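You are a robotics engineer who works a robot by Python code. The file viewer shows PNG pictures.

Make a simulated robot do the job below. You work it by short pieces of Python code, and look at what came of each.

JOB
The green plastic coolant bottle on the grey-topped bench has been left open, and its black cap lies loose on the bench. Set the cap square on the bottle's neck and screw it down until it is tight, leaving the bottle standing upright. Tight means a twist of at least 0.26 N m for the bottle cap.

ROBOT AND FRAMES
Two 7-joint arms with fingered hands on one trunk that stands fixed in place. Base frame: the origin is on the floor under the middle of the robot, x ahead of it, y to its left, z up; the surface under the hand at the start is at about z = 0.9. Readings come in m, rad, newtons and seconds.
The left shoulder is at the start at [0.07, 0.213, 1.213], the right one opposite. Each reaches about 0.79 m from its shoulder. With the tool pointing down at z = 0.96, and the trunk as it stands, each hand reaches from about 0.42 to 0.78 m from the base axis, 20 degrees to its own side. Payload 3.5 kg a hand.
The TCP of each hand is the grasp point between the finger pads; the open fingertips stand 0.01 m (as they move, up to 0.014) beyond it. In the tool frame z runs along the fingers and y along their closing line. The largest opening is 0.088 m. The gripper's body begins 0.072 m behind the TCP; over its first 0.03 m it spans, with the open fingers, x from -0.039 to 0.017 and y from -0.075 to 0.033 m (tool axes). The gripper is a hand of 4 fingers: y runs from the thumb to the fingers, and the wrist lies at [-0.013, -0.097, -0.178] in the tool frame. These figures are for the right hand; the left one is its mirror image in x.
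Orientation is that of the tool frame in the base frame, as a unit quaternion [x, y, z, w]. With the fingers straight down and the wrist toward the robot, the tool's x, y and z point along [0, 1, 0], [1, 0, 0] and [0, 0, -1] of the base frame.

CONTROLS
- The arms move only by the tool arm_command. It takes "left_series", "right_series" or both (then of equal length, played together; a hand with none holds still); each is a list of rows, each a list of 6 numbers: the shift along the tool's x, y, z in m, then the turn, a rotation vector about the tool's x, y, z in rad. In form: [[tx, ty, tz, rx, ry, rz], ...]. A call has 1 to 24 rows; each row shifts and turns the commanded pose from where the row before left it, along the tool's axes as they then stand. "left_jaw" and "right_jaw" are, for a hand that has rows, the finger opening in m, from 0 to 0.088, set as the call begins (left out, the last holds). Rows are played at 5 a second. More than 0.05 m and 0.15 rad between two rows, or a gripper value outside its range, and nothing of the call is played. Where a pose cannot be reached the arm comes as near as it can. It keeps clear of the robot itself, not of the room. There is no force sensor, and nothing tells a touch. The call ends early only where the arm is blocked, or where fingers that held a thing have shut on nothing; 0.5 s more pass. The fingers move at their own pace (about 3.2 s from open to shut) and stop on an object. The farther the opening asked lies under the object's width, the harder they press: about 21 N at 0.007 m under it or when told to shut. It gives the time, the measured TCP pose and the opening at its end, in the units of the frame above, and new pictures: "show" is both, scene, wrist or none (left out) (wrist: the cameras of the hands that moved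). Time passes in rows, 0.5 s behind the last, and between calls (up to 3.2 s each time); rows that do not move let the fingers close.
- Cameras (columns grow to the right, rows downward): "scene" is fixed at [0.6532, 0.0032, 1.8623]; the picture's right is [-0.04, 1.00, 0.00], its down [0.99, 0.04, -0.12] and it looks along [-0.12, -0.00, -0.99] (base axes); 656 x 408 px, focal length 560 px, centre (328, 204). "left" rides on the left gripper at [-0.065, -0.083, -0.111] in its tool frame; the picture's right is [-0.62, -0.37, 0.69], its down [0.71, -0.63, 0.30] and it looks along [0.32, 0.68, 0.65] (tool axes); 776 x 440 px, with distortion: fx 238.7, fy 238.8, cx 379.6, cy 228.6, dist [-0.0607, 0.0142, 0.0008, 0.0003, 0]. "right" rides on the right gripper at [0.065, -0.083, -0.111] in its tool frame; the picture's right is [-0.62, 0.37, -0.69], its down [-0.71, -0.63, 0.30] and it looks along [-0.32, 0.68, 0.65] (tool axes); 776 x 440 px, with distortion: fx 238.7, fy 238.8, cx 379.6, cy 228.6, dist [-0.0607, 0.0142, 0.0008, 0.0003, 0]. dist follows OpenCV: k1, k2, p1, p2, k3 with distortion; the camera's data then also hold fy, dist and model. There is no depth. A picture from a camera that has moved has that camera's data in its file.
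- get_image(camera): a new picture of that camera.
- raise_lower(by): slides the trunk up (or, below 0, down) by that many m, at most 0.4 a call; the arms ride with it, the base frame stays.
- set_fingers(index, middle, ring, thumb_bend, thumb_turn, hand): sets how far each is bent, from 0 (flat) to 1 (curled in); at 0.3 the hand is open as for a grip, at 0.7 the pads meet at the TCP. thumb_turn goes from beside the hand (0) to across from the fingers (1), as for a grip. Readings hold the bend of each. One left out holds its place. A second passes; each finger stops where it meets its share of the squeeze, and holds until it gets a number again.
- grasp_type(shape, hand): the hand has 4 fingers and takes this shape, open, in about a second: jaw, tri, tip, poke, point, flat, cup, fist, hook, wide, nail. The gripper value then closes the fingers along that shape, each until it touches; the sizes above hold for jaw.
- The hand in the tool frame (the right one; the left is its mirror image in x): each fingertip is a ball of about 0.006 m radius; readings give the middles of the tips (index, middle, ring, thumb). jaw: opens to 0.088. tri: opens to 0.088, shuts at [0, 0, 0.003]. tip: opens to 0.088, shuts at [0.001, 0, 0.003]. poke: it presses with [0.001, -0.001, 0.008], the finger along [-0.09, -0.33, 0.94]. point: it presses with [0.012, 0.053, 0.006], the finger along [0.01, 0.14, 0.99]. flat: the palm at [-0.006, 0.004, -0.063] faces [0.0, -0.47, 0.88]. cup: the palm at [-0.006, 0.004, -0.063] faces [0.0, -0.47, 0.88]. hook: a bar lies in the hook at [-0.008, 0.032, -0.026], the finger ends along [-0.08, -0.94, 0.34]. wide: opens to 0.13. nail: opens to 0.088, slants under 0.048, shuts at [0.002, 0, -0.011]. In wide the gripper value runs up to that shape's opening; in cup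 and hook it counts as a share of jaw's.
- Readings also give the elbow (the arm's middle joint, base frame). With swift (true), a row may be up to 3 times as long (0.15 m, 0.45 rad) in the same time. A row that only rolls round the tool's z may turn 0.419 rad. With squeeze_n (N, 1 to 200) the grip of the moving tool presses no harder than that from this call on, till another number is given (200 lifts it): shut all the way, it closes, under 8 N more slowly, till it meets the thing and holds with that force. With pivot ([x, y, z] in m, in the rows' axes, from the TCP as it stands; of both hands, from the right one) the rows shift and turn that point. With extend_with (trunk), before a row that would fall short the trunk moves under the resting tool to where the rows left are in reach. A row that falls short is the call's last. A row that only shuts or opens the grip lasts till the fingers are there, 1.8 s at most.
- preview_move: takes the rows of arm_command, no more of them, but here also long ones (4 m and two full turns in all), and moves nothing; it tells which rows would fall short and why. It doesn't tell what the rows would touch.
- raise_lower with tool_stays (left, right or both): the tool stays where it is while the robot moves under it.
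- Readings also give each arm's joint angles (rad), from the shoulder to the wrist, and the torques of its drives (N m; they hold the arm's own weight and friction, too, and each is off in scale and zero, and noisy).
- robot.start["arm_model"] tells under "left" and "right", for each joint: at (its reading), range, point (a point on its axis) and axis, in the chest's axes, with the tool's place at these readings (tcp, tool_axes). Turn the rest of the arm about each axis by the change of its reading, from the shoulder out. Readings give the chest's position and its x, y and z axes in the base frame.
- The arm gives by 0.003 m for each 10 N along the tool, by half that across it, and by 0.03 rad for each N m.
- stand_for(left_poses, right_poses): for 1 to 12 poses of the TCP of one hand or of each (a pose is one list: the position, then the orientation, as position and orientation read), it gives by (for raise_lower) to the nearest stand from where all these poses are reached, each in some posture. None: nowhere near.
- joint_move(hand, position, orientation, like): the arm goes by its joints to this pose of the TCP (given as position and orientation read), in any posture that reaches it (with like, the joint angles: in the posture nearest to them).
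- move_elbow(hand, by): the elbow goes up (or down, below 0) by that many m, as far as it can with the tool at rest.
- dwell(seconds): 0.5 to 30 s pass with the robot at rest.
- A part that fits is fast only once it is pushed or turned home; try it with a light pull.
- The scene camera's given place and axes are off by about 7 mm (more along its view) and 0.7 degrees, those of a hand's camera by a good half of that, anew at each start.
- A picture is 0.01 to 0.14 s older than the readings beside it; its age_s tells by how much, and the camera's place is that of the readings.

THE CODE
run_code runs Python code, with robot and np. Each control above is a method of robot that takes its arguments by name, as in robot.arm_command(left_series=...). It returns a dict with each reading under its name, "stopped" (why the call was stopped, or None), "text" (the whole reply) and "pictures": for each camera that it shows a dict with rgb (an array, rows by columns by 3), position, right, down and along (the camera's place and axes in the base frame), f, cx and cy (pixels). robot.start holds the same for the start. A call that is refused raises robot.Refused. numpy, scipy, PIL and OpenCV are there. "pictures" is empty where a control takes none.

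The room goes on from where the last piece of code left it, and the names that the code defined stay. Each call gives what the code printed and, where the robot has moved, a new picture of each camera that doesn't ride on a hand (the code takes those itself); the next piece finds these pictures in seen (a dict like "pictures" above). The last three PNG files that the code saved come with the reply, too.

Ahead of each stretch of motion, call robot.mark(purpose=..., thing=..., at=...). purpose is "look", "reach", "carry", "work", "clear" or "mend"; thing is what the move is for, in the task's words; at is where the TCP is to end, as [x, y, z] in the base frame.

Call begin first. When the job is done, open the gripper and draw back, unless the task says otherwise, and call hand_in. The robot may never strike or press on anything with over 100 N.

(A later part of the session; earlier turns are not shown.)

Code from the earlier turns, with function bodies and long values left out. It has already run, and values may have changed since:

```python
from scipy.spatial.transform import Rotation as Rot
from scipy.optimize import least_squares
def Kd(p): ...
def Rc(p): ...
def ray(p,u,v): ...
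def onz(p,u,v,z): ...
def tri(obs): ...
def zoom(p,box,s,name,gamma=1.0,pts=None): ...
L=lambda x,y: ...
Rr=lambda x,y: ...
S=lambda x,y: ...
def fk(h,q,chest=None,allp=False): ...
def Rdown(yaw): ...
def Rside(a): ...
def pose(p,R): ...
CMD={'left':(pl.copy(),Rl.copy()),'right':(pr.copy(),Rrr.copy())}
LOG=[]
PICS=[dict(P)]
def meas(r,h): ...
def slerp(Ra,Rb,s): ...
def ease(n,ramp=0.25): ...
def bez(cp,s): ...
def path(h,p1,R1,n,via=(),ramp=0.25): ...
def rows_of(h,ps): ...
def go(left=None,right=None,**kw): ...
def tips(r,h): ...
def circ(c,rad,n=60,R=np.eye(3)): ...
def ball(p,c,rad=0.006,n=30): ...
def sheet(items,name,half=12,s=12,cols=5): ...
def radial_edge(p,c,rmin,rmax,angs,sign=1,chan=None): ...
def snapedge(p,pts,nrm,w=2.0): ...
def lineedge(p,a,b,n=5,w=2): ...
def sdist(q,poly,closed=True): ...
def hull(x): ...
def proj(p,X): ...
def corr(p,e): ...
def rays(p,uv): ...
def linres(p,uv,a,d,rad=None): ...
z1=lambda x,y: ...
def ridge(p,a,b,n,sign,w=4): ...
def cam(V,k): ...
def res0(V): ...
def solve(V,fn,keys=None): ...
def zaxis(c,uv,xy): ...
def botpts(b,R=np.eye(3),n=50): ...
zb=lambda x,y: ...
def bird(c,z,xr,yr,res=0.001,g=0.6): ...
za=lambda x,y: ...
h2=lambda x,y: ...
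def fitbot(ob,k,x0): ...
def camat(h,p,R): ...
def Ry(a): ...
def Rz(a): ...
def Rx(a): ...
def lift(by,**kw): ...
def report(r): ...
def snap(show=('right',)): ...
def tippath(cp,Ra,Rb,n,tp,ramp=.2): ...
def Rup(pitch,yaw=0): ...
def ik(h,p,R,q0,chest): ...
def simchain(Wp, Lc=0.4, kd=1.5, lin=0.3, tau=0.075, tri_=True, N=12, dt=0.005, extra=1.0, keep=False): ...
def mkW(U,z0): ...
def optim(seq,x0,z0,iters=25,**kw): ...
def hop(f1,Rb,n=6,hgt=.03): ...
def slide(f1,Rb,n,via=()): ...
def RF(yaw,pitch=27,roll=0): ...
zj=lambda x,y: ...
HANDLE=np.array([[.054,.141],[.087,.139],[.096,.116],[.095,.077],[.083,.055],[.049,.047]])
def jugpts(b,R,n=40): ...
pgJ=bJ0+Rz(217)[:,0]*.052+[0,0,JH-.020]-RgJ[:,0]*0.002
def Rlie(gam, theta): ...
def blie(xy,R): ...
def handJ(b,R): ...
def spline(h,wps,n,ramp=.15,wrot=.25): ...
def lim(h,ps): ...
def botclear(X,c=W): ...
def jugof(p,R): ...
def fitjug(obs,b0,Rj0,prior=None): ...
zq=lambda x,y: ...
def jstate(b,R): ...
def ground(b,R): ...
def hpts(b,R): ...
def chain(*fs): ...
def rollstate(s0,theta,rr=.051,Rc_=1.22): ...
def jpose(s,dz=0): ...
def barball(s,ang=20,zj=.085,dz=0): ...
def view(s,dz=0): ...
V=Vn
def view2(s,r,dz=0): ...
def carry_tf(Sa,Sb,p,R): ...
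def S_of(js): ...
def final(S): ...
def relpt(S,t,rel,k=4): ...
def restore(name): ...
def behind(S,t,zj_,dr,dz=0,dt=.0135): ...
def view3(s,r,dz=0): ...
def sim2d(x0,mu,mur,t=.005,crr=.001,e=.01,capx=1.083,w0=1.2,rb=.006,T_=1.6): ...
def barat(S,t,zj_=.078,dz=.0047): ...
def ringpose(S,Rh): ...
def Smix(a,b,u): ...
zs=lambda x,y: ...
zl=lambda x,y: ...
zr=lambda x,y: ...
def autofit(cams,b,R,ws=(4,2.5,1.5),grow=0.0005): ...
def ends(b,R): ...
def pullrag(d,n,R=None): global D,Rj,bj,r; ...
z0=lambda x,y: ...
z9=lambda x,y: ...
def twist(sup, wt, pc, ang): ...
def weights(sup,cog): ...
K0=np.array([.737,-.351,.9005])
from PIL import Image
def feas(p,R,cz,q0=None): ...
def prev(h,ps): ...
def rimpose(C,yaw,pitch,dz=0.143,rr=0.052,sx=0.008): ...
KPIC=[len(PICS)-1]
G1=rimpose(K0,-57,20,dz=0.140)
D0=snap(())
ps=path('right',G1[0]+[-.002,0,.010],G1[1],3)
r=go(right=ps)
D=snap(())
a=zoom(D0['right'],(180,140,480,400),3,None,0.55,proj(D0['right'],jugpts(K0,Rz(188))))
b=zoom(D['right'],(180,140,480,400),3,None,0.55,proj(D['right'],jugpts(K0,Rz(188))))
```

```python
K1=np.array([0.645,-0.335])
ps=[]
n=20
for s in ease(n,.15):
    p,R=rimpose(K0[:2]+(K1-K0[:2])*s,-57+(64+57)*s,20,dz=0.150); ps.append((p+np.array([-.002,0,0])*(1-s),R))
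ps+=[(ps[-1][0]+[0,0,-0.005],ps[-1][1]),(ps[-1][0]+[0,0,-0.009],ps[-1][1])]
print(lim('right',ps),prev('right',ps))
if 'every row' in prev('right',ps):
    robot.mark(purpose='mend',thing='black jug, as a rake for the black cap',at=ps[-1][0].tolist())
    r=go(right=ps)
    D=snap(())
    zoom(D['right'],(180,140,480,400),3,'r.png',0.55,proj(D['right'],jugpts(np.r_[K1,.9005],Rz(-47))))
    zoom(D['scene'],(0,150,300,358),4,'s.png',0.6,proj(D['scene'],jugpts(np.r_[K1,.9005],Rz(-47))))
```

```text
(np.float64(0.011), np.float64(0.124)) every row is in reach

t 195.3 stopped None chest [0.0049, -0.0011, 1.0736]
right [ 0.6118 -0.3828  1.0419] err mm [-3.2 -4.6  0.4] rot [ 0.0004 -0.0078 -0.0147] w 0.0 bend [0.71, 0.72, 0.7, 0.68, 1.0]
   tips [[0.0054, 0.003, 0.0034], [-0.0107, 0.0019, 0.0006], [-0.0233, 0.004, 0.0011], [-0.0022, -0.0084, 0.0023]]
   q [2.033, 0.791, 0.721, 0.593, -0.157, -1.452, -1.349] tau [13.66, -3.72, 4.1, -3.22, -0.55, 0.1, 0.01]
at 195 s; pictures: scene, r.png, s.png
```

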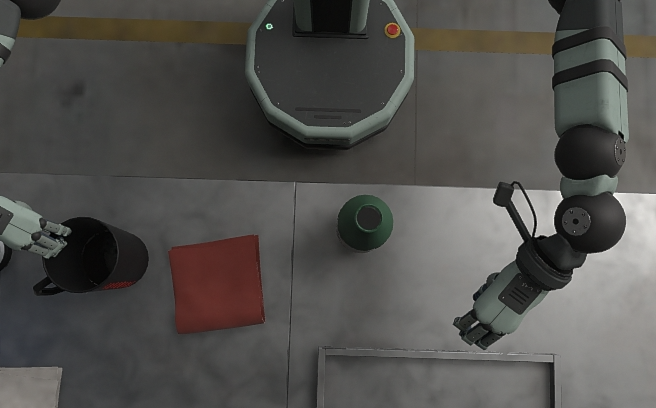

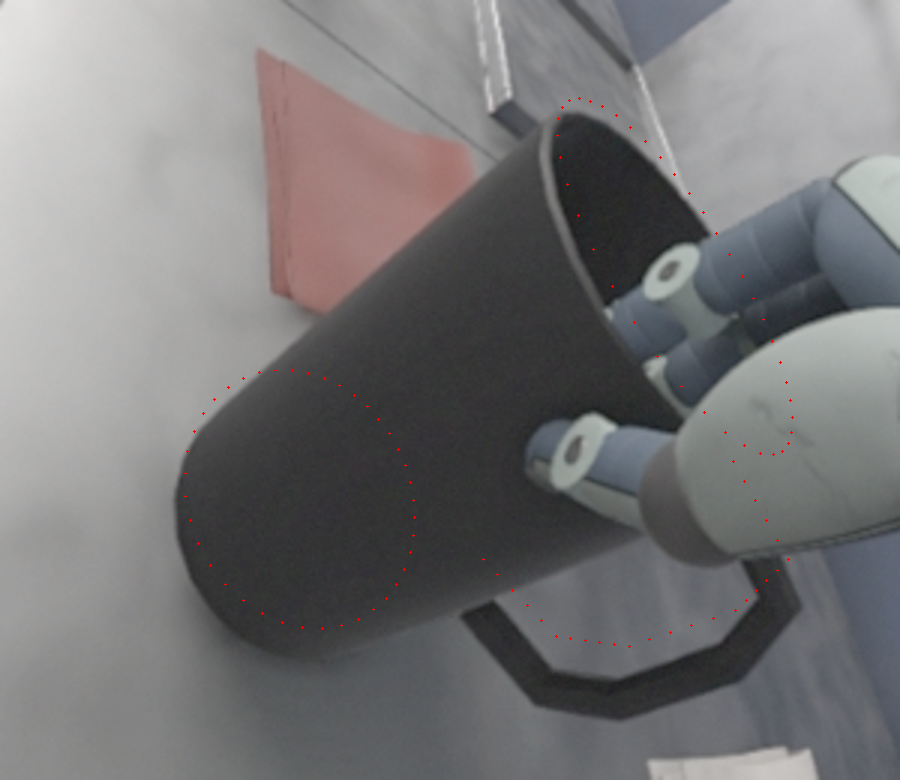

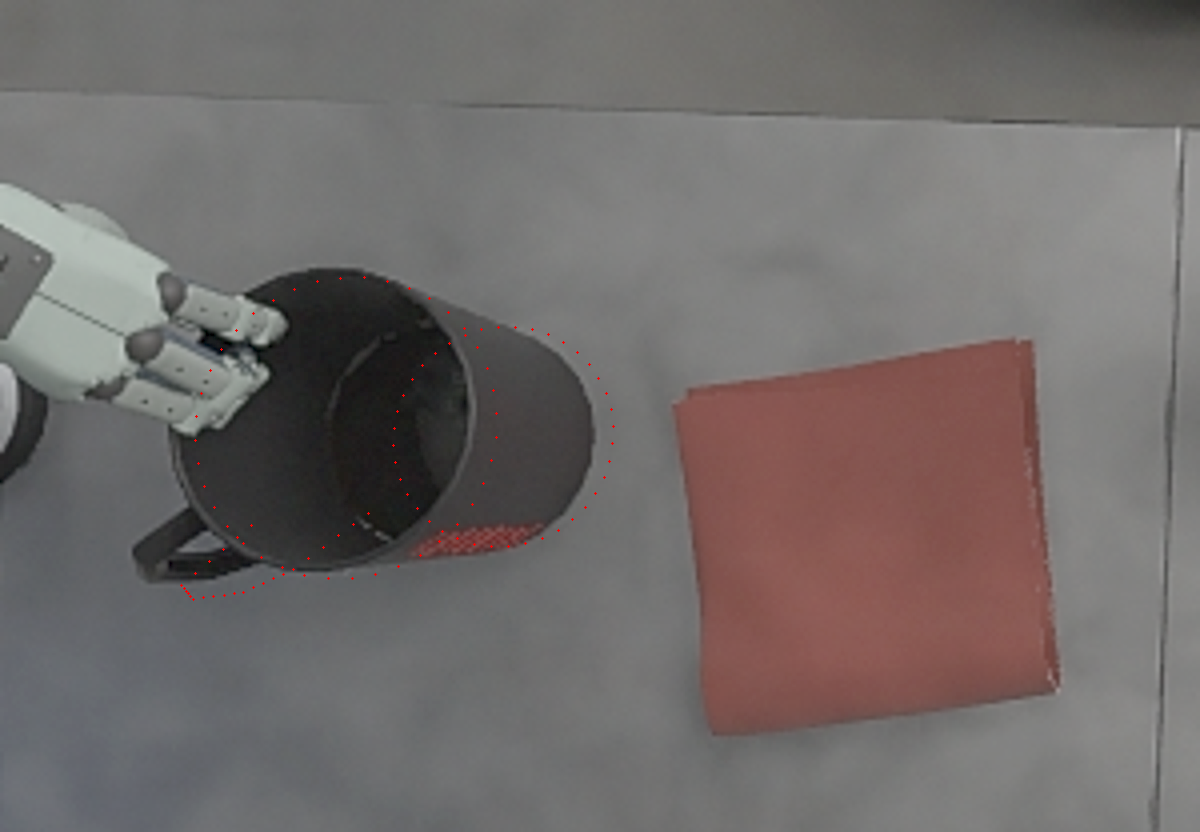

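```python
from scipy.ndimage import map_coordinates
KS=dict(h=0.158,r0=0.047,r1=0.0537,H=HANDLE.copy(),rt=0.0055)
def ksamples(c,b,R,S):
    # silhouette sample points of the black jug with outward normals
    a=R[:,2]; out=[];nr=[]
    cp=R.T@(c['position']-b); rho=np.hypot(cp[0],cp[1]); ph=np.arctan2(cp[1],cp[0]); rc=S['r0']+(S['r1']-S['r0'])*cp[2]/S['h']; d=np.arccos(np.clip(rc/rho,-1,1))
    P=[];Tn=[];I=[]
    def pt(t,z): r_=S['r0']+(S['r1']-S['r0'])*z/S['h']; return np.array([r_*np.cos(t),r_*np.sin(t),z])
    for sg in (1,-1):
        for z in np.linspace(.01,S['h']-.01,14): P.append(pt(ph+sg*d,z)); Tn.append(pt(ph+sg*d,z+.001)); I.append([0,0,z])
    for t in np.linspace(-.9,.9,16): P.append(pt(ph+t*d,0)); Tn.append(pt(ph+t*d+.02,0)); I.append([0,0,.05])
    if cp[2]>S['h']: ts=ph+np.pi+np.linspace(-.9,.9,20)*(np.pi-d)
    else: ts=ph+np.linspace(-.9,.9,20)*d
    for t in ts: P.append(pt(t,S['h'])); Tn.append(pt(t+.02,S['h'])); I.append([0,0,.1])
    q,t,i=[proj(c,b+np.array(x)@R.T) for x in (P,Tn,I)]; t=t-q; n=np.c_[t[:,1],-t[:,0]]; n/=np.linalg.norm(n,axis=1)[:,None]; n*=np.sign(((q-i)*n).sum(1))[:,None]
    H3=np.c_[S['H'][:,0],np.zeros(6),S['H'][:,1]]@R.T+b; Q=[q];Nn=[n]
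    for k in range(5):
        X=np.array([H3[k]+(H3[k+1]-H3[k])*s for s in (.2,.4,.6,.8)]); sd=np.cross(H3[k+1]-H3[k],X-c['position']); sd/=np.linalg.norm(sd,axis=1)[:,None]
        for sg in (1,-1):
            e=proj(c,X+sg*S['rt']*sd); nn=e-proj(c,X); Q.append(e); Nn.append(nn/np.linalg.norm(nn,axis=1)[:,None])
    return np.vstack(Q),np.vstack(Nn)
def kedges(c,b,R,S,w):
    q,n=ksamples(c,b,R,S); g=c['rgb'].astype(float); H,W_=g.shape[:2]
    ok=(q[:,0]>w+4)&(q[:,0]<W_-w-4)&(q[:,1]>w+4)&(q[:,1]<H-w-4); e=q.copy()
    ts=np.arange(-w,w+.01,.25); gm=g.mean(2); sm=lambda im,u:map_coordinates(im,[u[...,1]-.5,u[...,0]-.5],order=1,mode='nearest')
    U=q[:,None]+ts[None,:,None]*n[:,None]; gr=sm(gm,U+.75*n[:,None])-sm(gm,U-.75*n[:,None]); e=U[np.arange(len(q)),gr.argmax(1)]
    i_=np.stack([sm(g[...,k],e-1.8*n) for k in range(3)],1); o_=sm(gm,e+1.8*n)
    ok&=(o_>i_.mean(1)*1.6+3)&(np.ptp(i_,axis=1)<8)&(np.abs(ts[gr.argmax(1)])<w-.1)
    return e,ok
def kfit(cams,b,R,ws=(6,4,2.5,1.5),upright=False):
    b=np.array(b,float)
    for w in ws:
        E=[kedges(c,b,R,KS,w) for c in cams]
        def upd(x):
            if upright: x=x*[1,1,0,0,0,1]
            Rn=Rot.from_rotvec(x[3:]).as_matrix()@R; return b+R[:,2]*.08+x[:3]-Rn[:,2]*.08,Rn
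        def f(x):
            o=[]
            for c,(e,ok) in zip(cams,E): q,n=ksamples(c,*upd(x),KS); o.append(((e-q)*n).sum(1)[ok])
            return np.concatenate(o+[x*.1])
        s_=least_squares(f,np.zeros(6),x_scale=[.003]*3+[.03]*3,loss='cauchy',f_scale=w/4); b,R=upd(s_.x)
    return b,R,round(np.median(np.abs(s_.fun)),2),[int(ok.sum()) for e,ok in E]
def kshow(c,b,R,box,s,name,g=.55): return zoom(c,box,s,name,g,ksamples(c,b,R,KS)[0])
def kstate(b,R):
    yaw=np.degrees(np.arctan2(R[1,0],R[0,0])); a=Rz(-yaw)@R[:,2]; return 'base',b.round(4),'yaw %.1f bottom-away %.1f top-left %.1f'%(yaw,np.degrees(np.arcsin(-a[0])),np.degrees(np.arcsin(a[1])))
kc=[cam(V,(k,c)) for k in KPIC for c in ('right','scene','left')]+[cam(V,(KPIC[0]-1,c)) for c in ('right','scene')]
bk,Rk=K0.copy(),Rz(188)
for w in (6,4,2.5,2):
    E=[kedges(c,bk,Rk,KS,w) for c in kc]
    def un(x): return np.r_[x[:2],x[17]],Rz(x[2]),dict(h=x[3],r0=x[4],r1=x[5],rt=x[6],H=np.c_[np.r_[.054,x[7:11],.049],x[11:17]])
    def f(x):
        o=[]
        for c,(e,ok) in zip(kc,E): q,n=ksamples(c,*un(x)); o.append(((e-q)*n).sum(1)[ok])
        return np.concatenate(o+[[(x[17]-.9005)*2000]])
    x0=np.r_[bk[:2],np.degrees(np.arctan2(Rk[1,0],Rk[0,0])),KS['h'],KS['r0'],KS['r1'],KS['rt'],KS['H'][1:5,0],KS['H'][:,1],bk[2]]
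    s_=least_squares(f,x0,x_scale=[.002,.002,1]+[.002]*15,loss='cauchy',f_scale=w/4); bk,Rk,KS=un(s_.x)
print(kstate(bk,Rk),KS,np.median(np.abs(s_.fun)),[int(ok.sum()) for e,ok in E])
bK0,RK0=bk.copy(),Rk.copy()
kshow(kc[3],bk,Rk,(180,140,480,400),3,'a.png')
bk,Rk,e_,n_=kfit([D['right'],D['scene']],[.642,-.343,.9005],Rz(-55),ws=(9,6,4,2.5,1.5)); print(kstate(bk,Rk),e_,n_)
kshow(D['right'],bk,Rk,(180,140,480,400),3,'r.png'); kshow(D['scene'],bk,Rk,(0,150,300,358),4,'s.png');
```

```text
('base', array([ 0.7361, -0.3485,  0.9016]), 'yaw -168.6 bottom-away -0.0 top-left 0.0') {'h': np.float64(0.15685199949280063), 'r0': np.float64(0.047951884454430896), 'r1': np.float64(0.055209771509619476), 'rt': np.float64(0.0055009015057244735), 'H': array([[0.054 , 0.1377],
       [0.0844, 0.1331],
       [0.0954, 0.1104],
       [0.0954, 0.0705],
       [0.0849, 0.0482],
       [0.049 , 0.0393]])} 0.2545298935895771 [55, 60, 25, 62, 76, 25, 17, 95]
('base', array([ 0.647 , -0.3431,  0.903 ]), 'yaw -54.2 bottom-away 1.3 top-left -1.1') 0.32 [61, 59]
at 195 s; pictures: a.png, r.png, s.png
```

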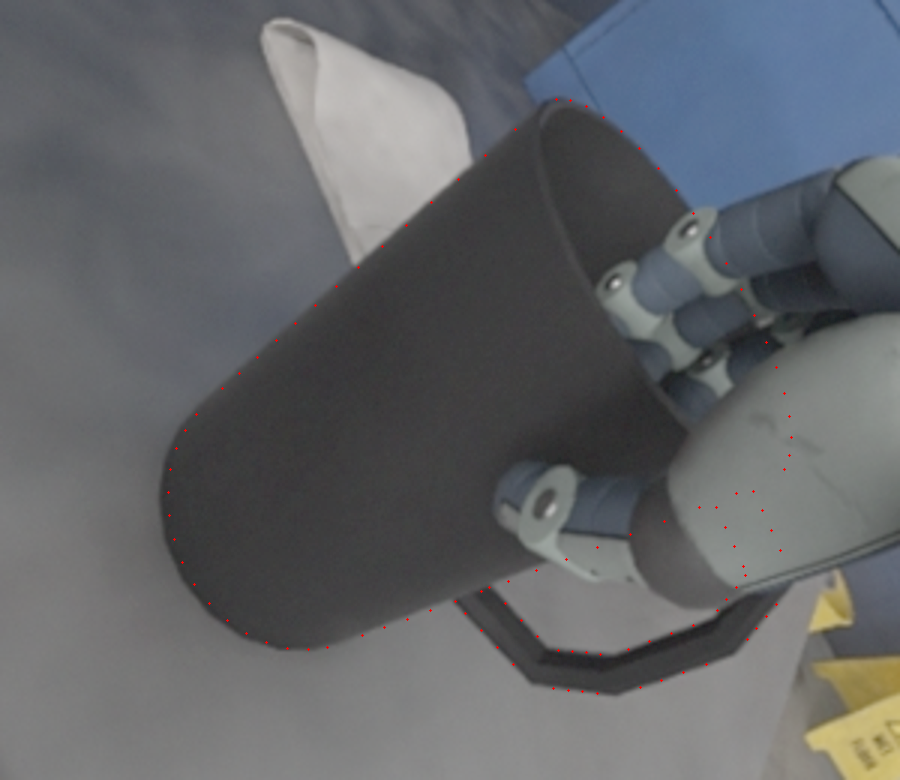

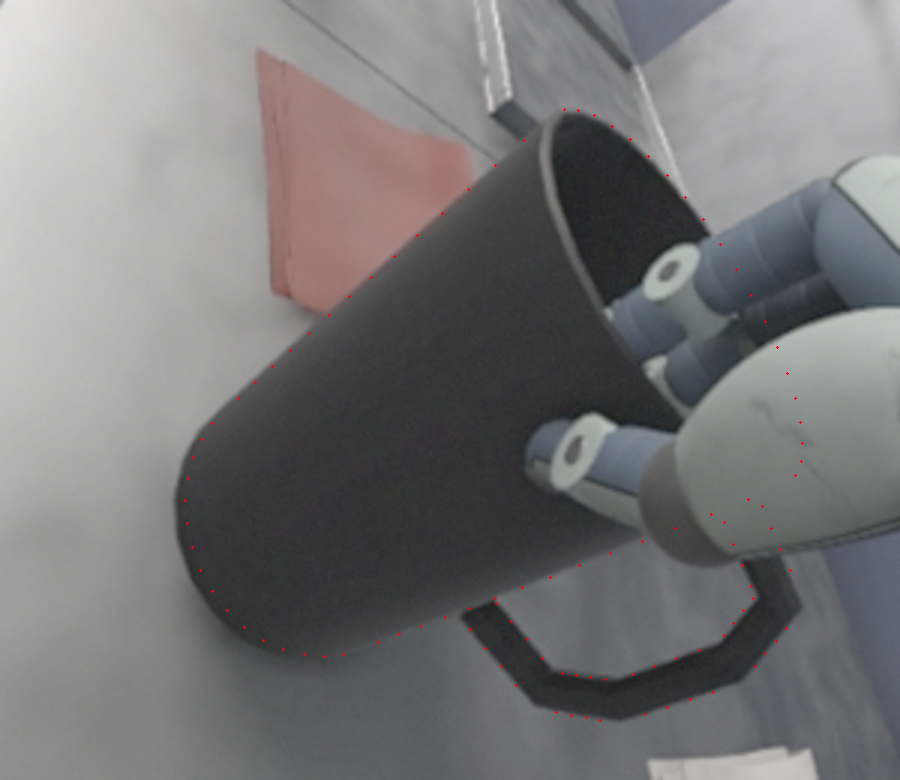

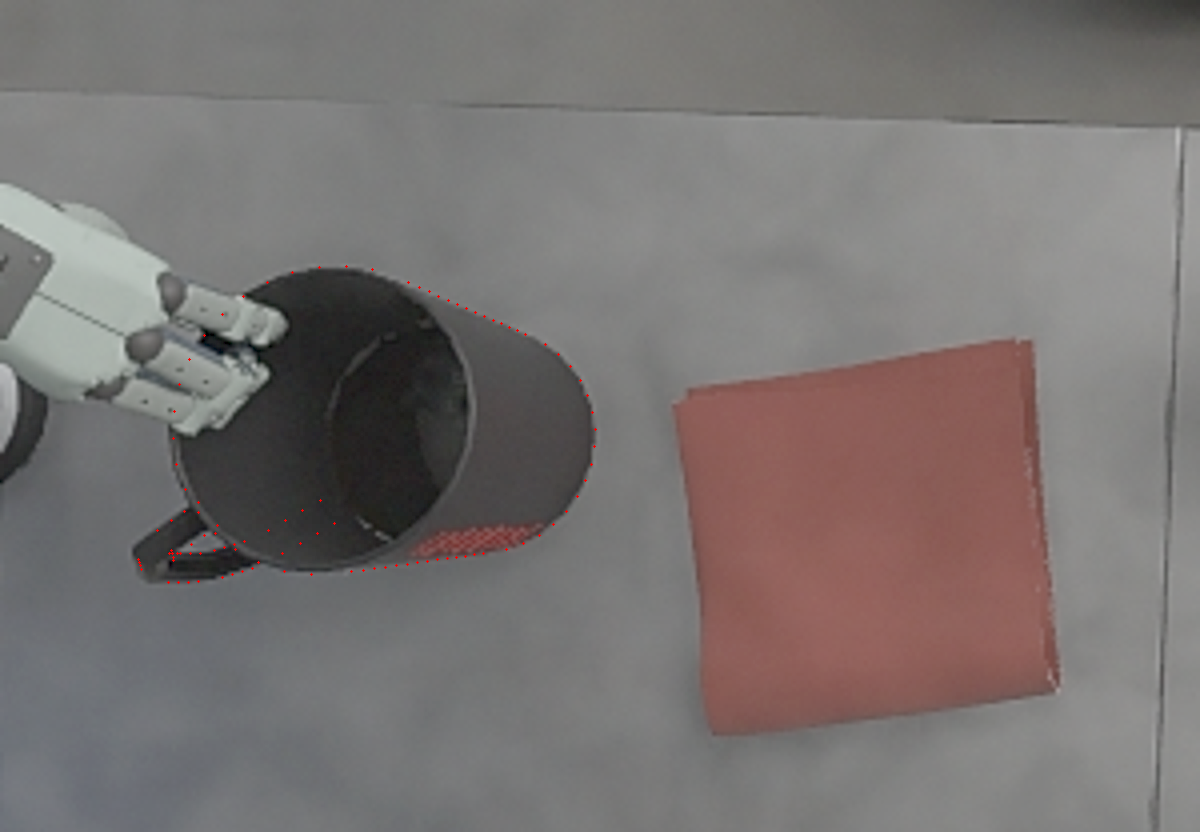

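```python
c=D['right']; p,R=meas(r,'right')
def tool_on_x(u,v,x):
    o,w=ray(c,u,v); o=R.T@(o-p); w=R.T@w; return (o+w*(x-o[0])/w[0]).round(4)
for x in (.011,.013,.015,.017): print(x,'PIP',tool_on_x(409.5,215.8,x),'DIP',tool_on_x(384.5,233.8,x),'PIP shut',tool_on_x(404,230,x),'thumb IP',tool_on_x(100+1046/4,140+672/4,x-.005),tool_on_x(180+572/3,140+447/3,x-.005))
Ck=bk[:2]+Rk[:2,2]*.02
def pinch(C,bear,yaw,pitch,z,rr=0.053,sx=0.008):
    u=np.array([np.cos(np.radians(bear)),np.sin(np.radians(bear)),0]); R=RF(yaw,pitch); return np.array([C[0],C[1],z])-rr*u+sx*R[:,0],R
for yaw in (-52,-46,-40):
  for pitch in (45,50):
    G2=pinch(Ck,-56,yaw,pitch,1.042)
    ps=[(CMD['right'][0]+[0,0,.045],CMD['right'][1]),pinch(Ck,10,10,32,1.1),(G2[0]+[0,0,.05],G2[1]),G2,pinch((.76,-.33),-25,-20,pitch,1.048),pinch((.84,-.28),-8,-4,pitch,1.048),pinch((.85,-.08),6,10,pitch,1.048),pinch((.905,-.06),6,10,pitch,1.048)]
    print(yaw,pitch,prev('right',ps))
```

```text
0.011 PIP [ 0.011   0.0418 -0.0193] DIP [ 0.011   0.0314 -0.0009] PIP shut [ 0.011   0.0262 -0.0205] thumb IP [ 0.006  -0.0259 -0.0082] [ 0.006  -0.0135 -0.008 ]
0.013 PIP [ 0.013   0.0376 -0.0223] DIP [ 0.013   0.0276 -0.0045] PIP shut [ 0.013   0.0226 -0.0234] thumb IP [ 0.008  -0.0276 -0.0113] [ 0.008  -0.0156 -0.0111]
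0.015 PIP [ 0.015   0.0335 -0.0253] DIP [ 0.015   0.0237 -0.0081] PIP shut [ 0.015   0.0189 -0.0264] thumb IP [ 0.01   -0.0293 -0.0144] [ 0.01   -0.0177 -0.0142]
0.017 PIP [ 0.017   0.0293 -0.0283] DIP [ 0.017   0.0199 -0.0117] PIP shut [ 0.017   0.0153 -0.0293] thumb IP [ 0.012  -0.031  -0.0175] [ 0.012  -0.0199 -0.0174]
-52 45 right hand would fall short: row 1, 8 (row 1: the arm would meet the robot's body; short by 0.011 m and 0.0 rad; no clear posture reaches the last pose from here; with extend_with the robot looks for a place from which the rows are in reach)

-52 50 right hand would fall short: row 1 (row 1: the arm would meet the robot's body; short by 0.011 m and 0.0 rad; no clear posture reaches the last pose from here; with extend_with the robot looks for a place from which the rows are in reach)

-46 45 right hand would fall short: row 1, 8 (row 1: the arm would meet the robot's body; short by 0.011 m and 0.0 rad; no clear posture reaches the last pose from here; with extend_with the robot looks for a place from which the rows are in reach)

-46 50 right hand would fall short: row 1 (row 1: the arm would meet the robot's body; short by 0.011 m and 0.0 rad; no clear posture reaches the last pose from here; with extend_with the robot looks for a place from which the rows are in reach)

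-40 45 right hand would fall short: row 1, 8 (row 1: the arm would meet the robot's body; short by 0.011 m and 0.0 rad; no clear posture reaches the last pose from here; with extend_with the robot looks for a place from which the rows are in reach)

-40 50 right hand would fall short: row 1, 8 (row 1: the arm would meet the robot's body; short by 0.011 m and 0.0 rad; no clear posture reaches the last pose from here; with extend_with the robot looks for a place from which the rows are in reach)
at 195 s; pictures: scene
```

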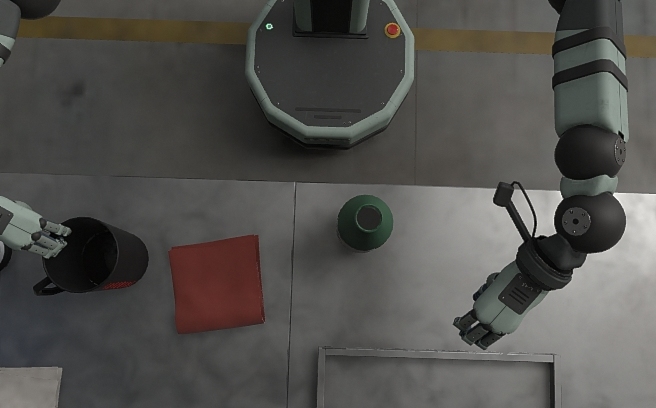

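```python
G2=pinch(Ck,-55,-48,42,1.040)
p0,Rq=CMD['right']
u2=np.array([np.cos(np.radians(-48)),np.sin(np.radians(-48)),0])
wps=[(p0+[0.001,0.006,.032],RF(57,23)),pinch(Ck,8,8,33,1.098),(G2[0]+[0,0,.040]-.004*u2,RF(-44,41)),(G2[0]-.001*u2,G2[1])]
ps=[(p0,Rq)]+spline('right',wps,23,ramp=.1,wrot=.13)
print(lim('right',ps),prev('right',ps))
for p_,R_ in ps:
    t=p_+np.array([[.005,.021,.003],[-.023,.021,0],[0,-.022,.002]])@R_.T; print(np.linalg.norm(t[:,:2]-Ck,axis=1).round(3),(t[:,2]-1.0585).round(3))
```

```text
(np.float64(0.016), np.float64(0.138)) every row is in reach

[0.03  0.028 0.067] [-0.013 -0.01  -0.026]
[0.03  0.027 0.066] [-0.009 -0.006 -0.023]
[0.028 0.027 0.064] [ 0.003  0.006 -0.012]
[0.026 0.026 0.062] [0.018 0.02  0.002]
[0.024 0.025 0.06 ] [0.024 0.027 0.008]
[0.024 0.025 0.06 ] [0.03  0.033 0.013]
[0.025 0.026 0.061] [0.035 0.038 0.017]
[0.028 0.028 0.063] [0.039 0.042 0.02 ]
[0.031 0.03  0.065] [0.043 0.046 0.023]
[0.033 0.034 0.068] [0.046 0.048 0.025]
[0.035 0.037 0.07 ] [0.047 0.05  0.026]
[0.036 0.038 0.071] [0.048 0.051 0.026]
[0.036 0.038 0.07 ] [0.049 0.051 0.025]
[0.035 0.037 0.068] [0.048 0.051 0.024]
[0.035 0.035 0.067] [0.047 0.05  0.022]
[0.036 0.035 0.067] [0.046 0.048 0.02 ]
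[0.039 0.035 0.069] [0.043 0.046 0.017]
[0.042 0.037 0.071] [0.041 0.043 0.014]
[0.044 0.039 0.073] [0.037 0.04  0.01 ]
[0.044 0.04  0.073] [0.034 0.036 0.006]
[0.044 0.04  0.073] [ 0.025  0.028 -0.002]
[0.043 0.04  0.072] [ 0.009  0.011 -0.019]
[0.041 0.039 0.071] [-0.003 -0.001 -0.031]
[0.041 0.039 0.07 ] [-0.007 -0.004 -0.035]
at 195 s; pictures: scene
```

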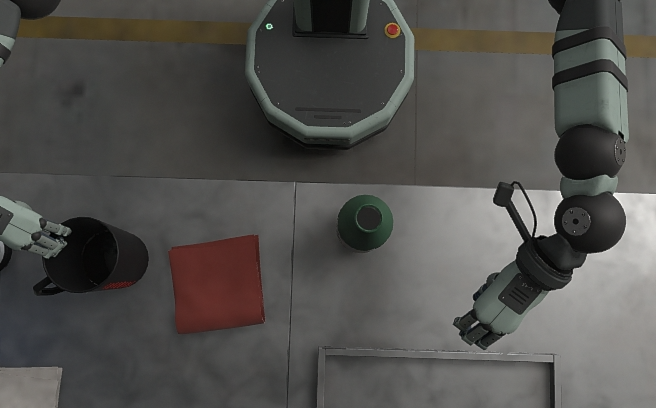

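```python
robot.mark(purpose='mend',thing='black jug, as a rake for the black cap',at=ps[-1][0].tolist())
r=go(right=ps,right_jaw=0.035)
D=snap(())
bk,Rk,e_,n_=kfit([D['right'],D['scene']],[.645,-.343,.9016],Rz(-54)); print(kstate(bk,Rk),e_,n_)
kshow(D['right'],bk,Rk,(180,100,480,400),3,'r.png'); kshow(D['scene'],bk,Rk,(0,150,300,358),4,'s.png');
print((tips(r,'right')-bk)@Rk)
```

```text
t 202.4 stopped None chest [0.0044, 0.0002, 1.0729]
right [ 0.6205 -0.2954  1.0404] err mm [-0.8 -2.   0.4] rot [ 0.0036 -0.0068 -0.0121] w 0.0353 bend [0.54, 0.55, 0.54, 0.53, 1.0]
   tips [[0.006, 0.0238, 0.0024], [-0.0084, 0.0234, 0.003], [-0.0234, 0.0244, -0.0005], [-0.0001, -0.0244, 0.0019]]
   q [2.4, -0.047, 0.386, 1.646, 1.299, 0.29, 0.675] tau [12.68, 1.44, 0.65, -4.14, 0.89, 0.6, -0.02]
('base', array([ 0.6466, -0.345 ,  0.8983]), 'yaw -57.5 bottom-away -0.2 top-left -0.5') 0.2 [40, 53]
[[-0.0383  0.0147  0.156 ]
 [-0.036   0.0005  0.1554]
 [-0.0353 -0.0146  0.1586]
 [-0.073   0.0031  0.124 ]]
at 202 s; pictures: scene, r.png, s.png
```

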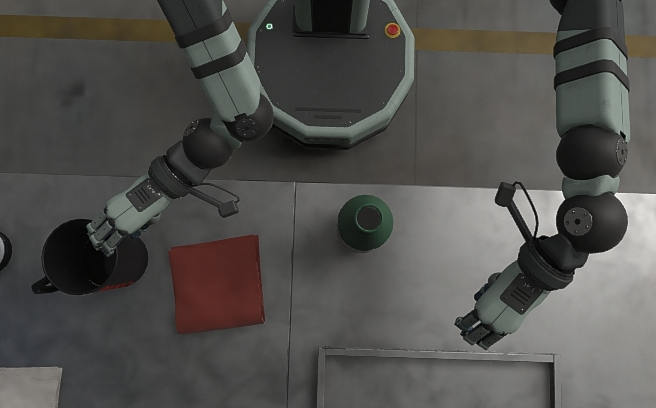

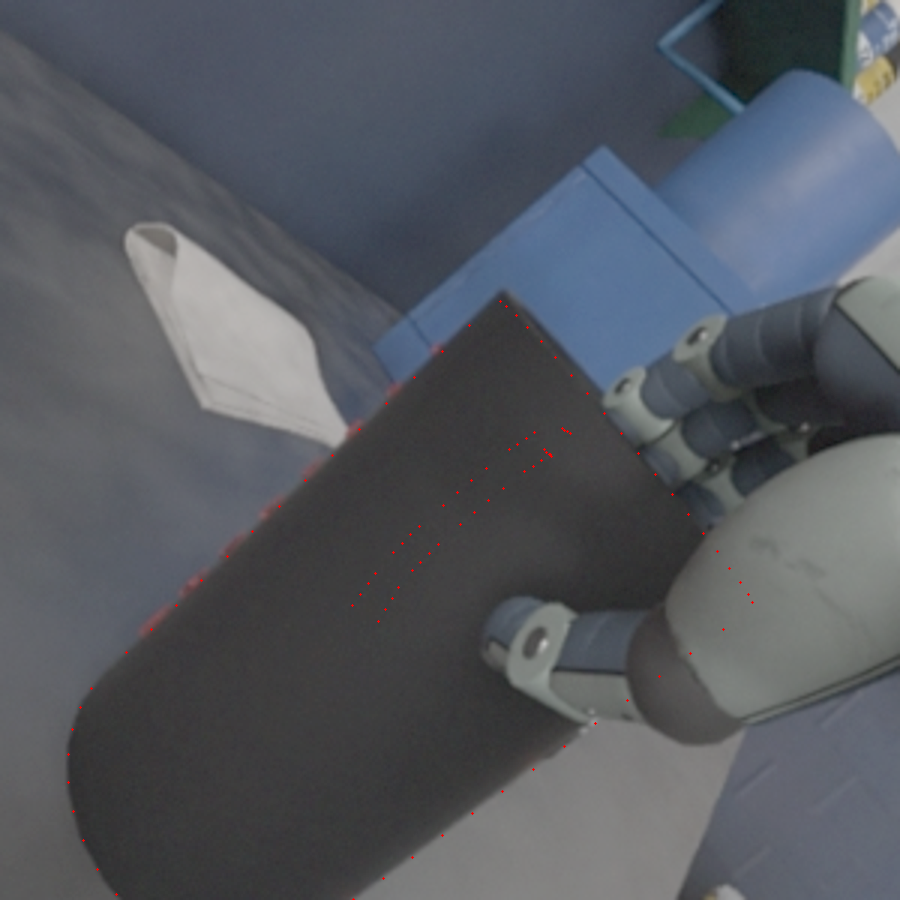

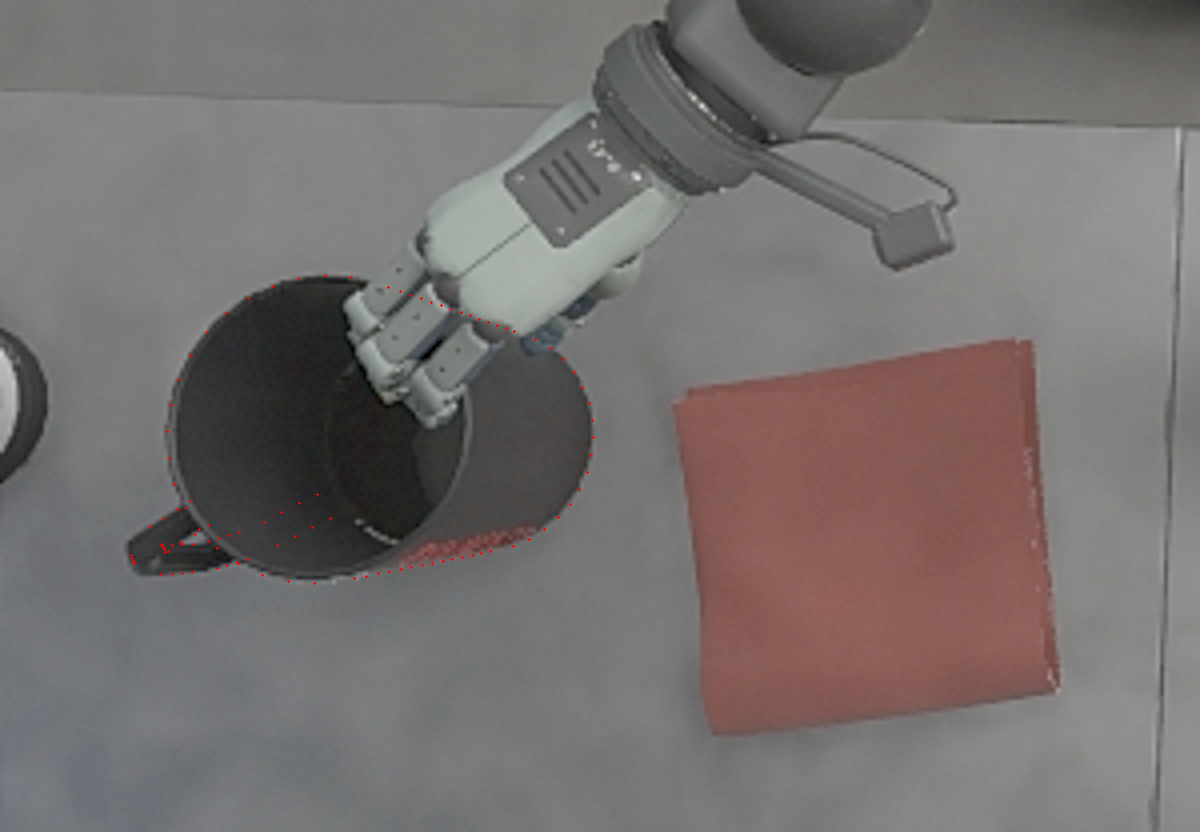

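```python
p0,Rq=CMD['right']
G2=(p0+[0,0,-.004],Rq)
r=go(right=[G2]*7,right_jaw=0.0,squeeze_n=10)
D=snap(())
bk,Rk,e_,n_=kfit([D['right'],D['scene']],bk,Rk,ws=(10,6,4,2.5,1.5)); print(kstate(bk,Rk),e_,n_)
kshow(D['right'],bk,Rk,(160,120,480,440),3,'r.png'); kshow(D['scene'],bk,Rk,(0,150,300,358),4,'s.png');
print((tips(r,'right')-bk)@Rk)
```

```text
t 204.3 stopped None chest [0.0045, -0.0, 1.0728]
right [ 0.6203 -0.2954  1.0365] err mm [-1.  -2.   0.5] rot [ 0.0051 -0.0055 -0.0101] w 0.0101 bend [0.56, 0.67, 0.63, 0.71, 1.0]
   tips [[0.005, 0.0219, 0.0024], [-0.0102, 0.0092, 0.0048], [-0.0228, 0.0136, 0.0], [0.0002, -0.0068, 0.0017]]
   q [2.398, -0.068, 0.36, 1.655, 1.276, 0.279, 0.698] tau [13.0, 1.45, 1.05, -4.08, 1.02, 0.64, 0.03]
('base', array([ 0.6466, -0.3436,  0.9027]), 'yaw -57.5 bottom-away -0.1 top-left -0.3') 0.25 [37, 56]
[[-0.0381  0.012   0.1466]
 [-0.0435 -0.0042  0.1363]
 [-0.0415 -0.0167  0.1428]
 [-0.0589  0.0039  0.1279]]
at 204 s; pictures: scene, r.png, s.png
```

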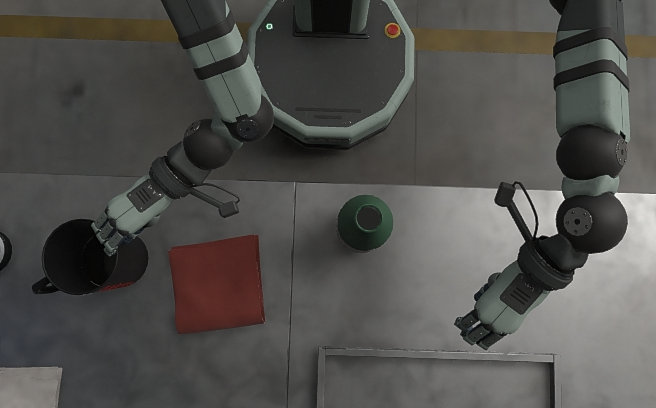

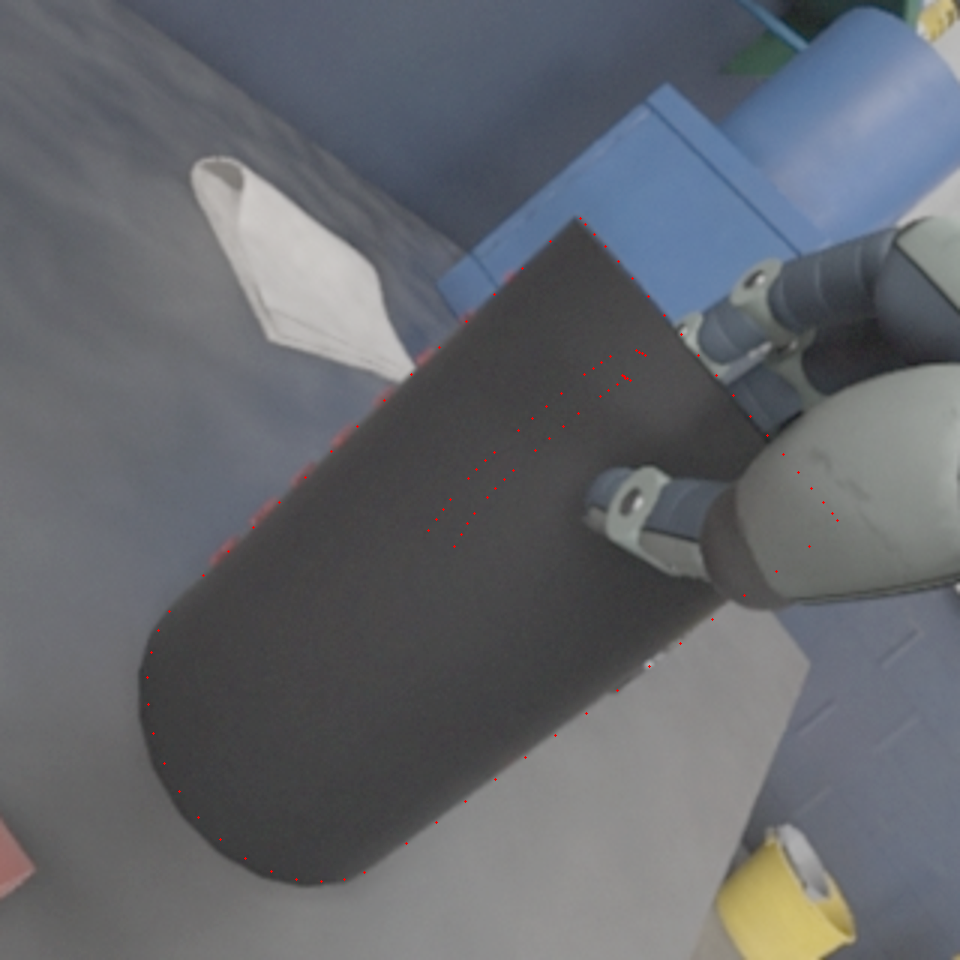

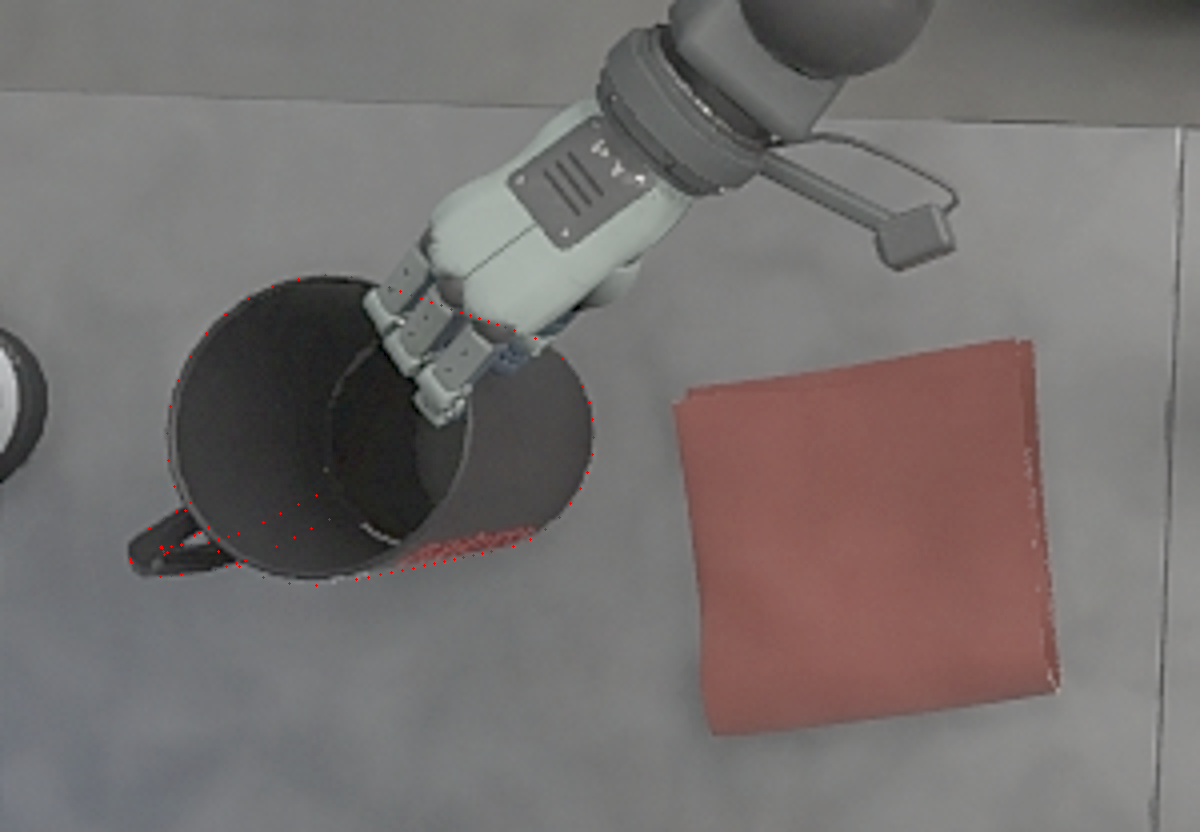

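```python
pm,Rm=meas(r,'right'); bk,Rk=np.array([.6466,-.344,.9016]),Rz(-57.5)
def krel():
    global kb,kR
    pm,Rm=meas(LOG[-1],'right'); kb,kR=Rm.T@(bk-pm),Rm.T@Rk
def kpred(pose=None):
    pm,Rm=meas(LOG[-1],'right') if pose is None else pose; return pm+Rm@kb,Rm@kR
def klow(b,R): return circ(b,KS['r0'],60,R)[:,2].min()-.9016
krel()
ps=spline('right',[(G2[0]+[0.002,0,.009],RF(-47,42)),(np.array([.68,-.315,1.047]),RF(-22,43))],9,ramp=.25,wrot=.15)
print(lim('right',ps),prev('right',ps),[kpred(p_)[0].round(3) for p_ in ps[::2]])
r=go(right=ps)
D=snap(())
print('pred',kstate(*kpred()))
bk,Rk,e_,n_=kfit([D['right'],D['scene'],D['left']],*kpred(),ws=(14,10,6,4,2.5,1.5)); print(kstate(bk,Rk),e_,n_,klow(bk,Rk))
kshow(D['right'],bk,Rk,(160,120,480,440),3,'r.png'); kshow(D['scene'],bk,Rk,(0,200,300,408),4,'s.png'); kshow(D['left'],bk,Rk,(400,0,700,160),4,'l.png')
print((tips(r,'right')-bk)@Rk)
```

```text
(np.float64(0.014), np.float64(0.098)) every row is in reach
 [array([ 0.648, -0.342,  0.904]), array([ 0.657, -0.342,  0.911]), array([ 0.678, -0.344,  0.912]), array([ 0.71 , -0.347,  0.913]), array([ 0.727, -0.349,  0.913])]
t 207.3 stopped None chest [0.005, -0.0006, 1.0728]
right [ 0.678  -0.3168  1.0466] err mm [-2.  -1.8 -0.4] rot [ 0.0005 -0.0031 -0.0149] w 0.0092 bend [0.6, 0.69, 0.65, 0.73, 1.0]
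   tips [[0.0051, 0.0168, 0.0029], [-0.0088, 0.0066, 0.0029], [-0.0227, 0.0115, -0.0005], [0.0012, -0.0035, 0.0017]]
   q [2.51, 0.138, 0.11, 1.71, 0.522, 0.588, 0.195] tau [15.31, -1.21, 1.34, -6.24, 0.57, 1.72, 0.05]
pred ('base', array([ 0.725 , -0.351 ,  0.9129]), 'yaw -31.8 bottom-away 1.2 top-left 0.1')
('base', array([ 0.7141, -0.3506,  0.9054]), 'yaw -33.0 bottom-away -1.6 top-left 1.3') 0.25 [12, 51, 15] 0.002130568809091238
[[-0.0396  0.0129  0.1499]
 [-0.0443 -0.0019  0.1424]
 [-0.0408 -0.0155  0.148 ]
 [-0.054   0.0067  0.1363]]
at 207 s; pictures: scene, r.png, s.png, l.png
```

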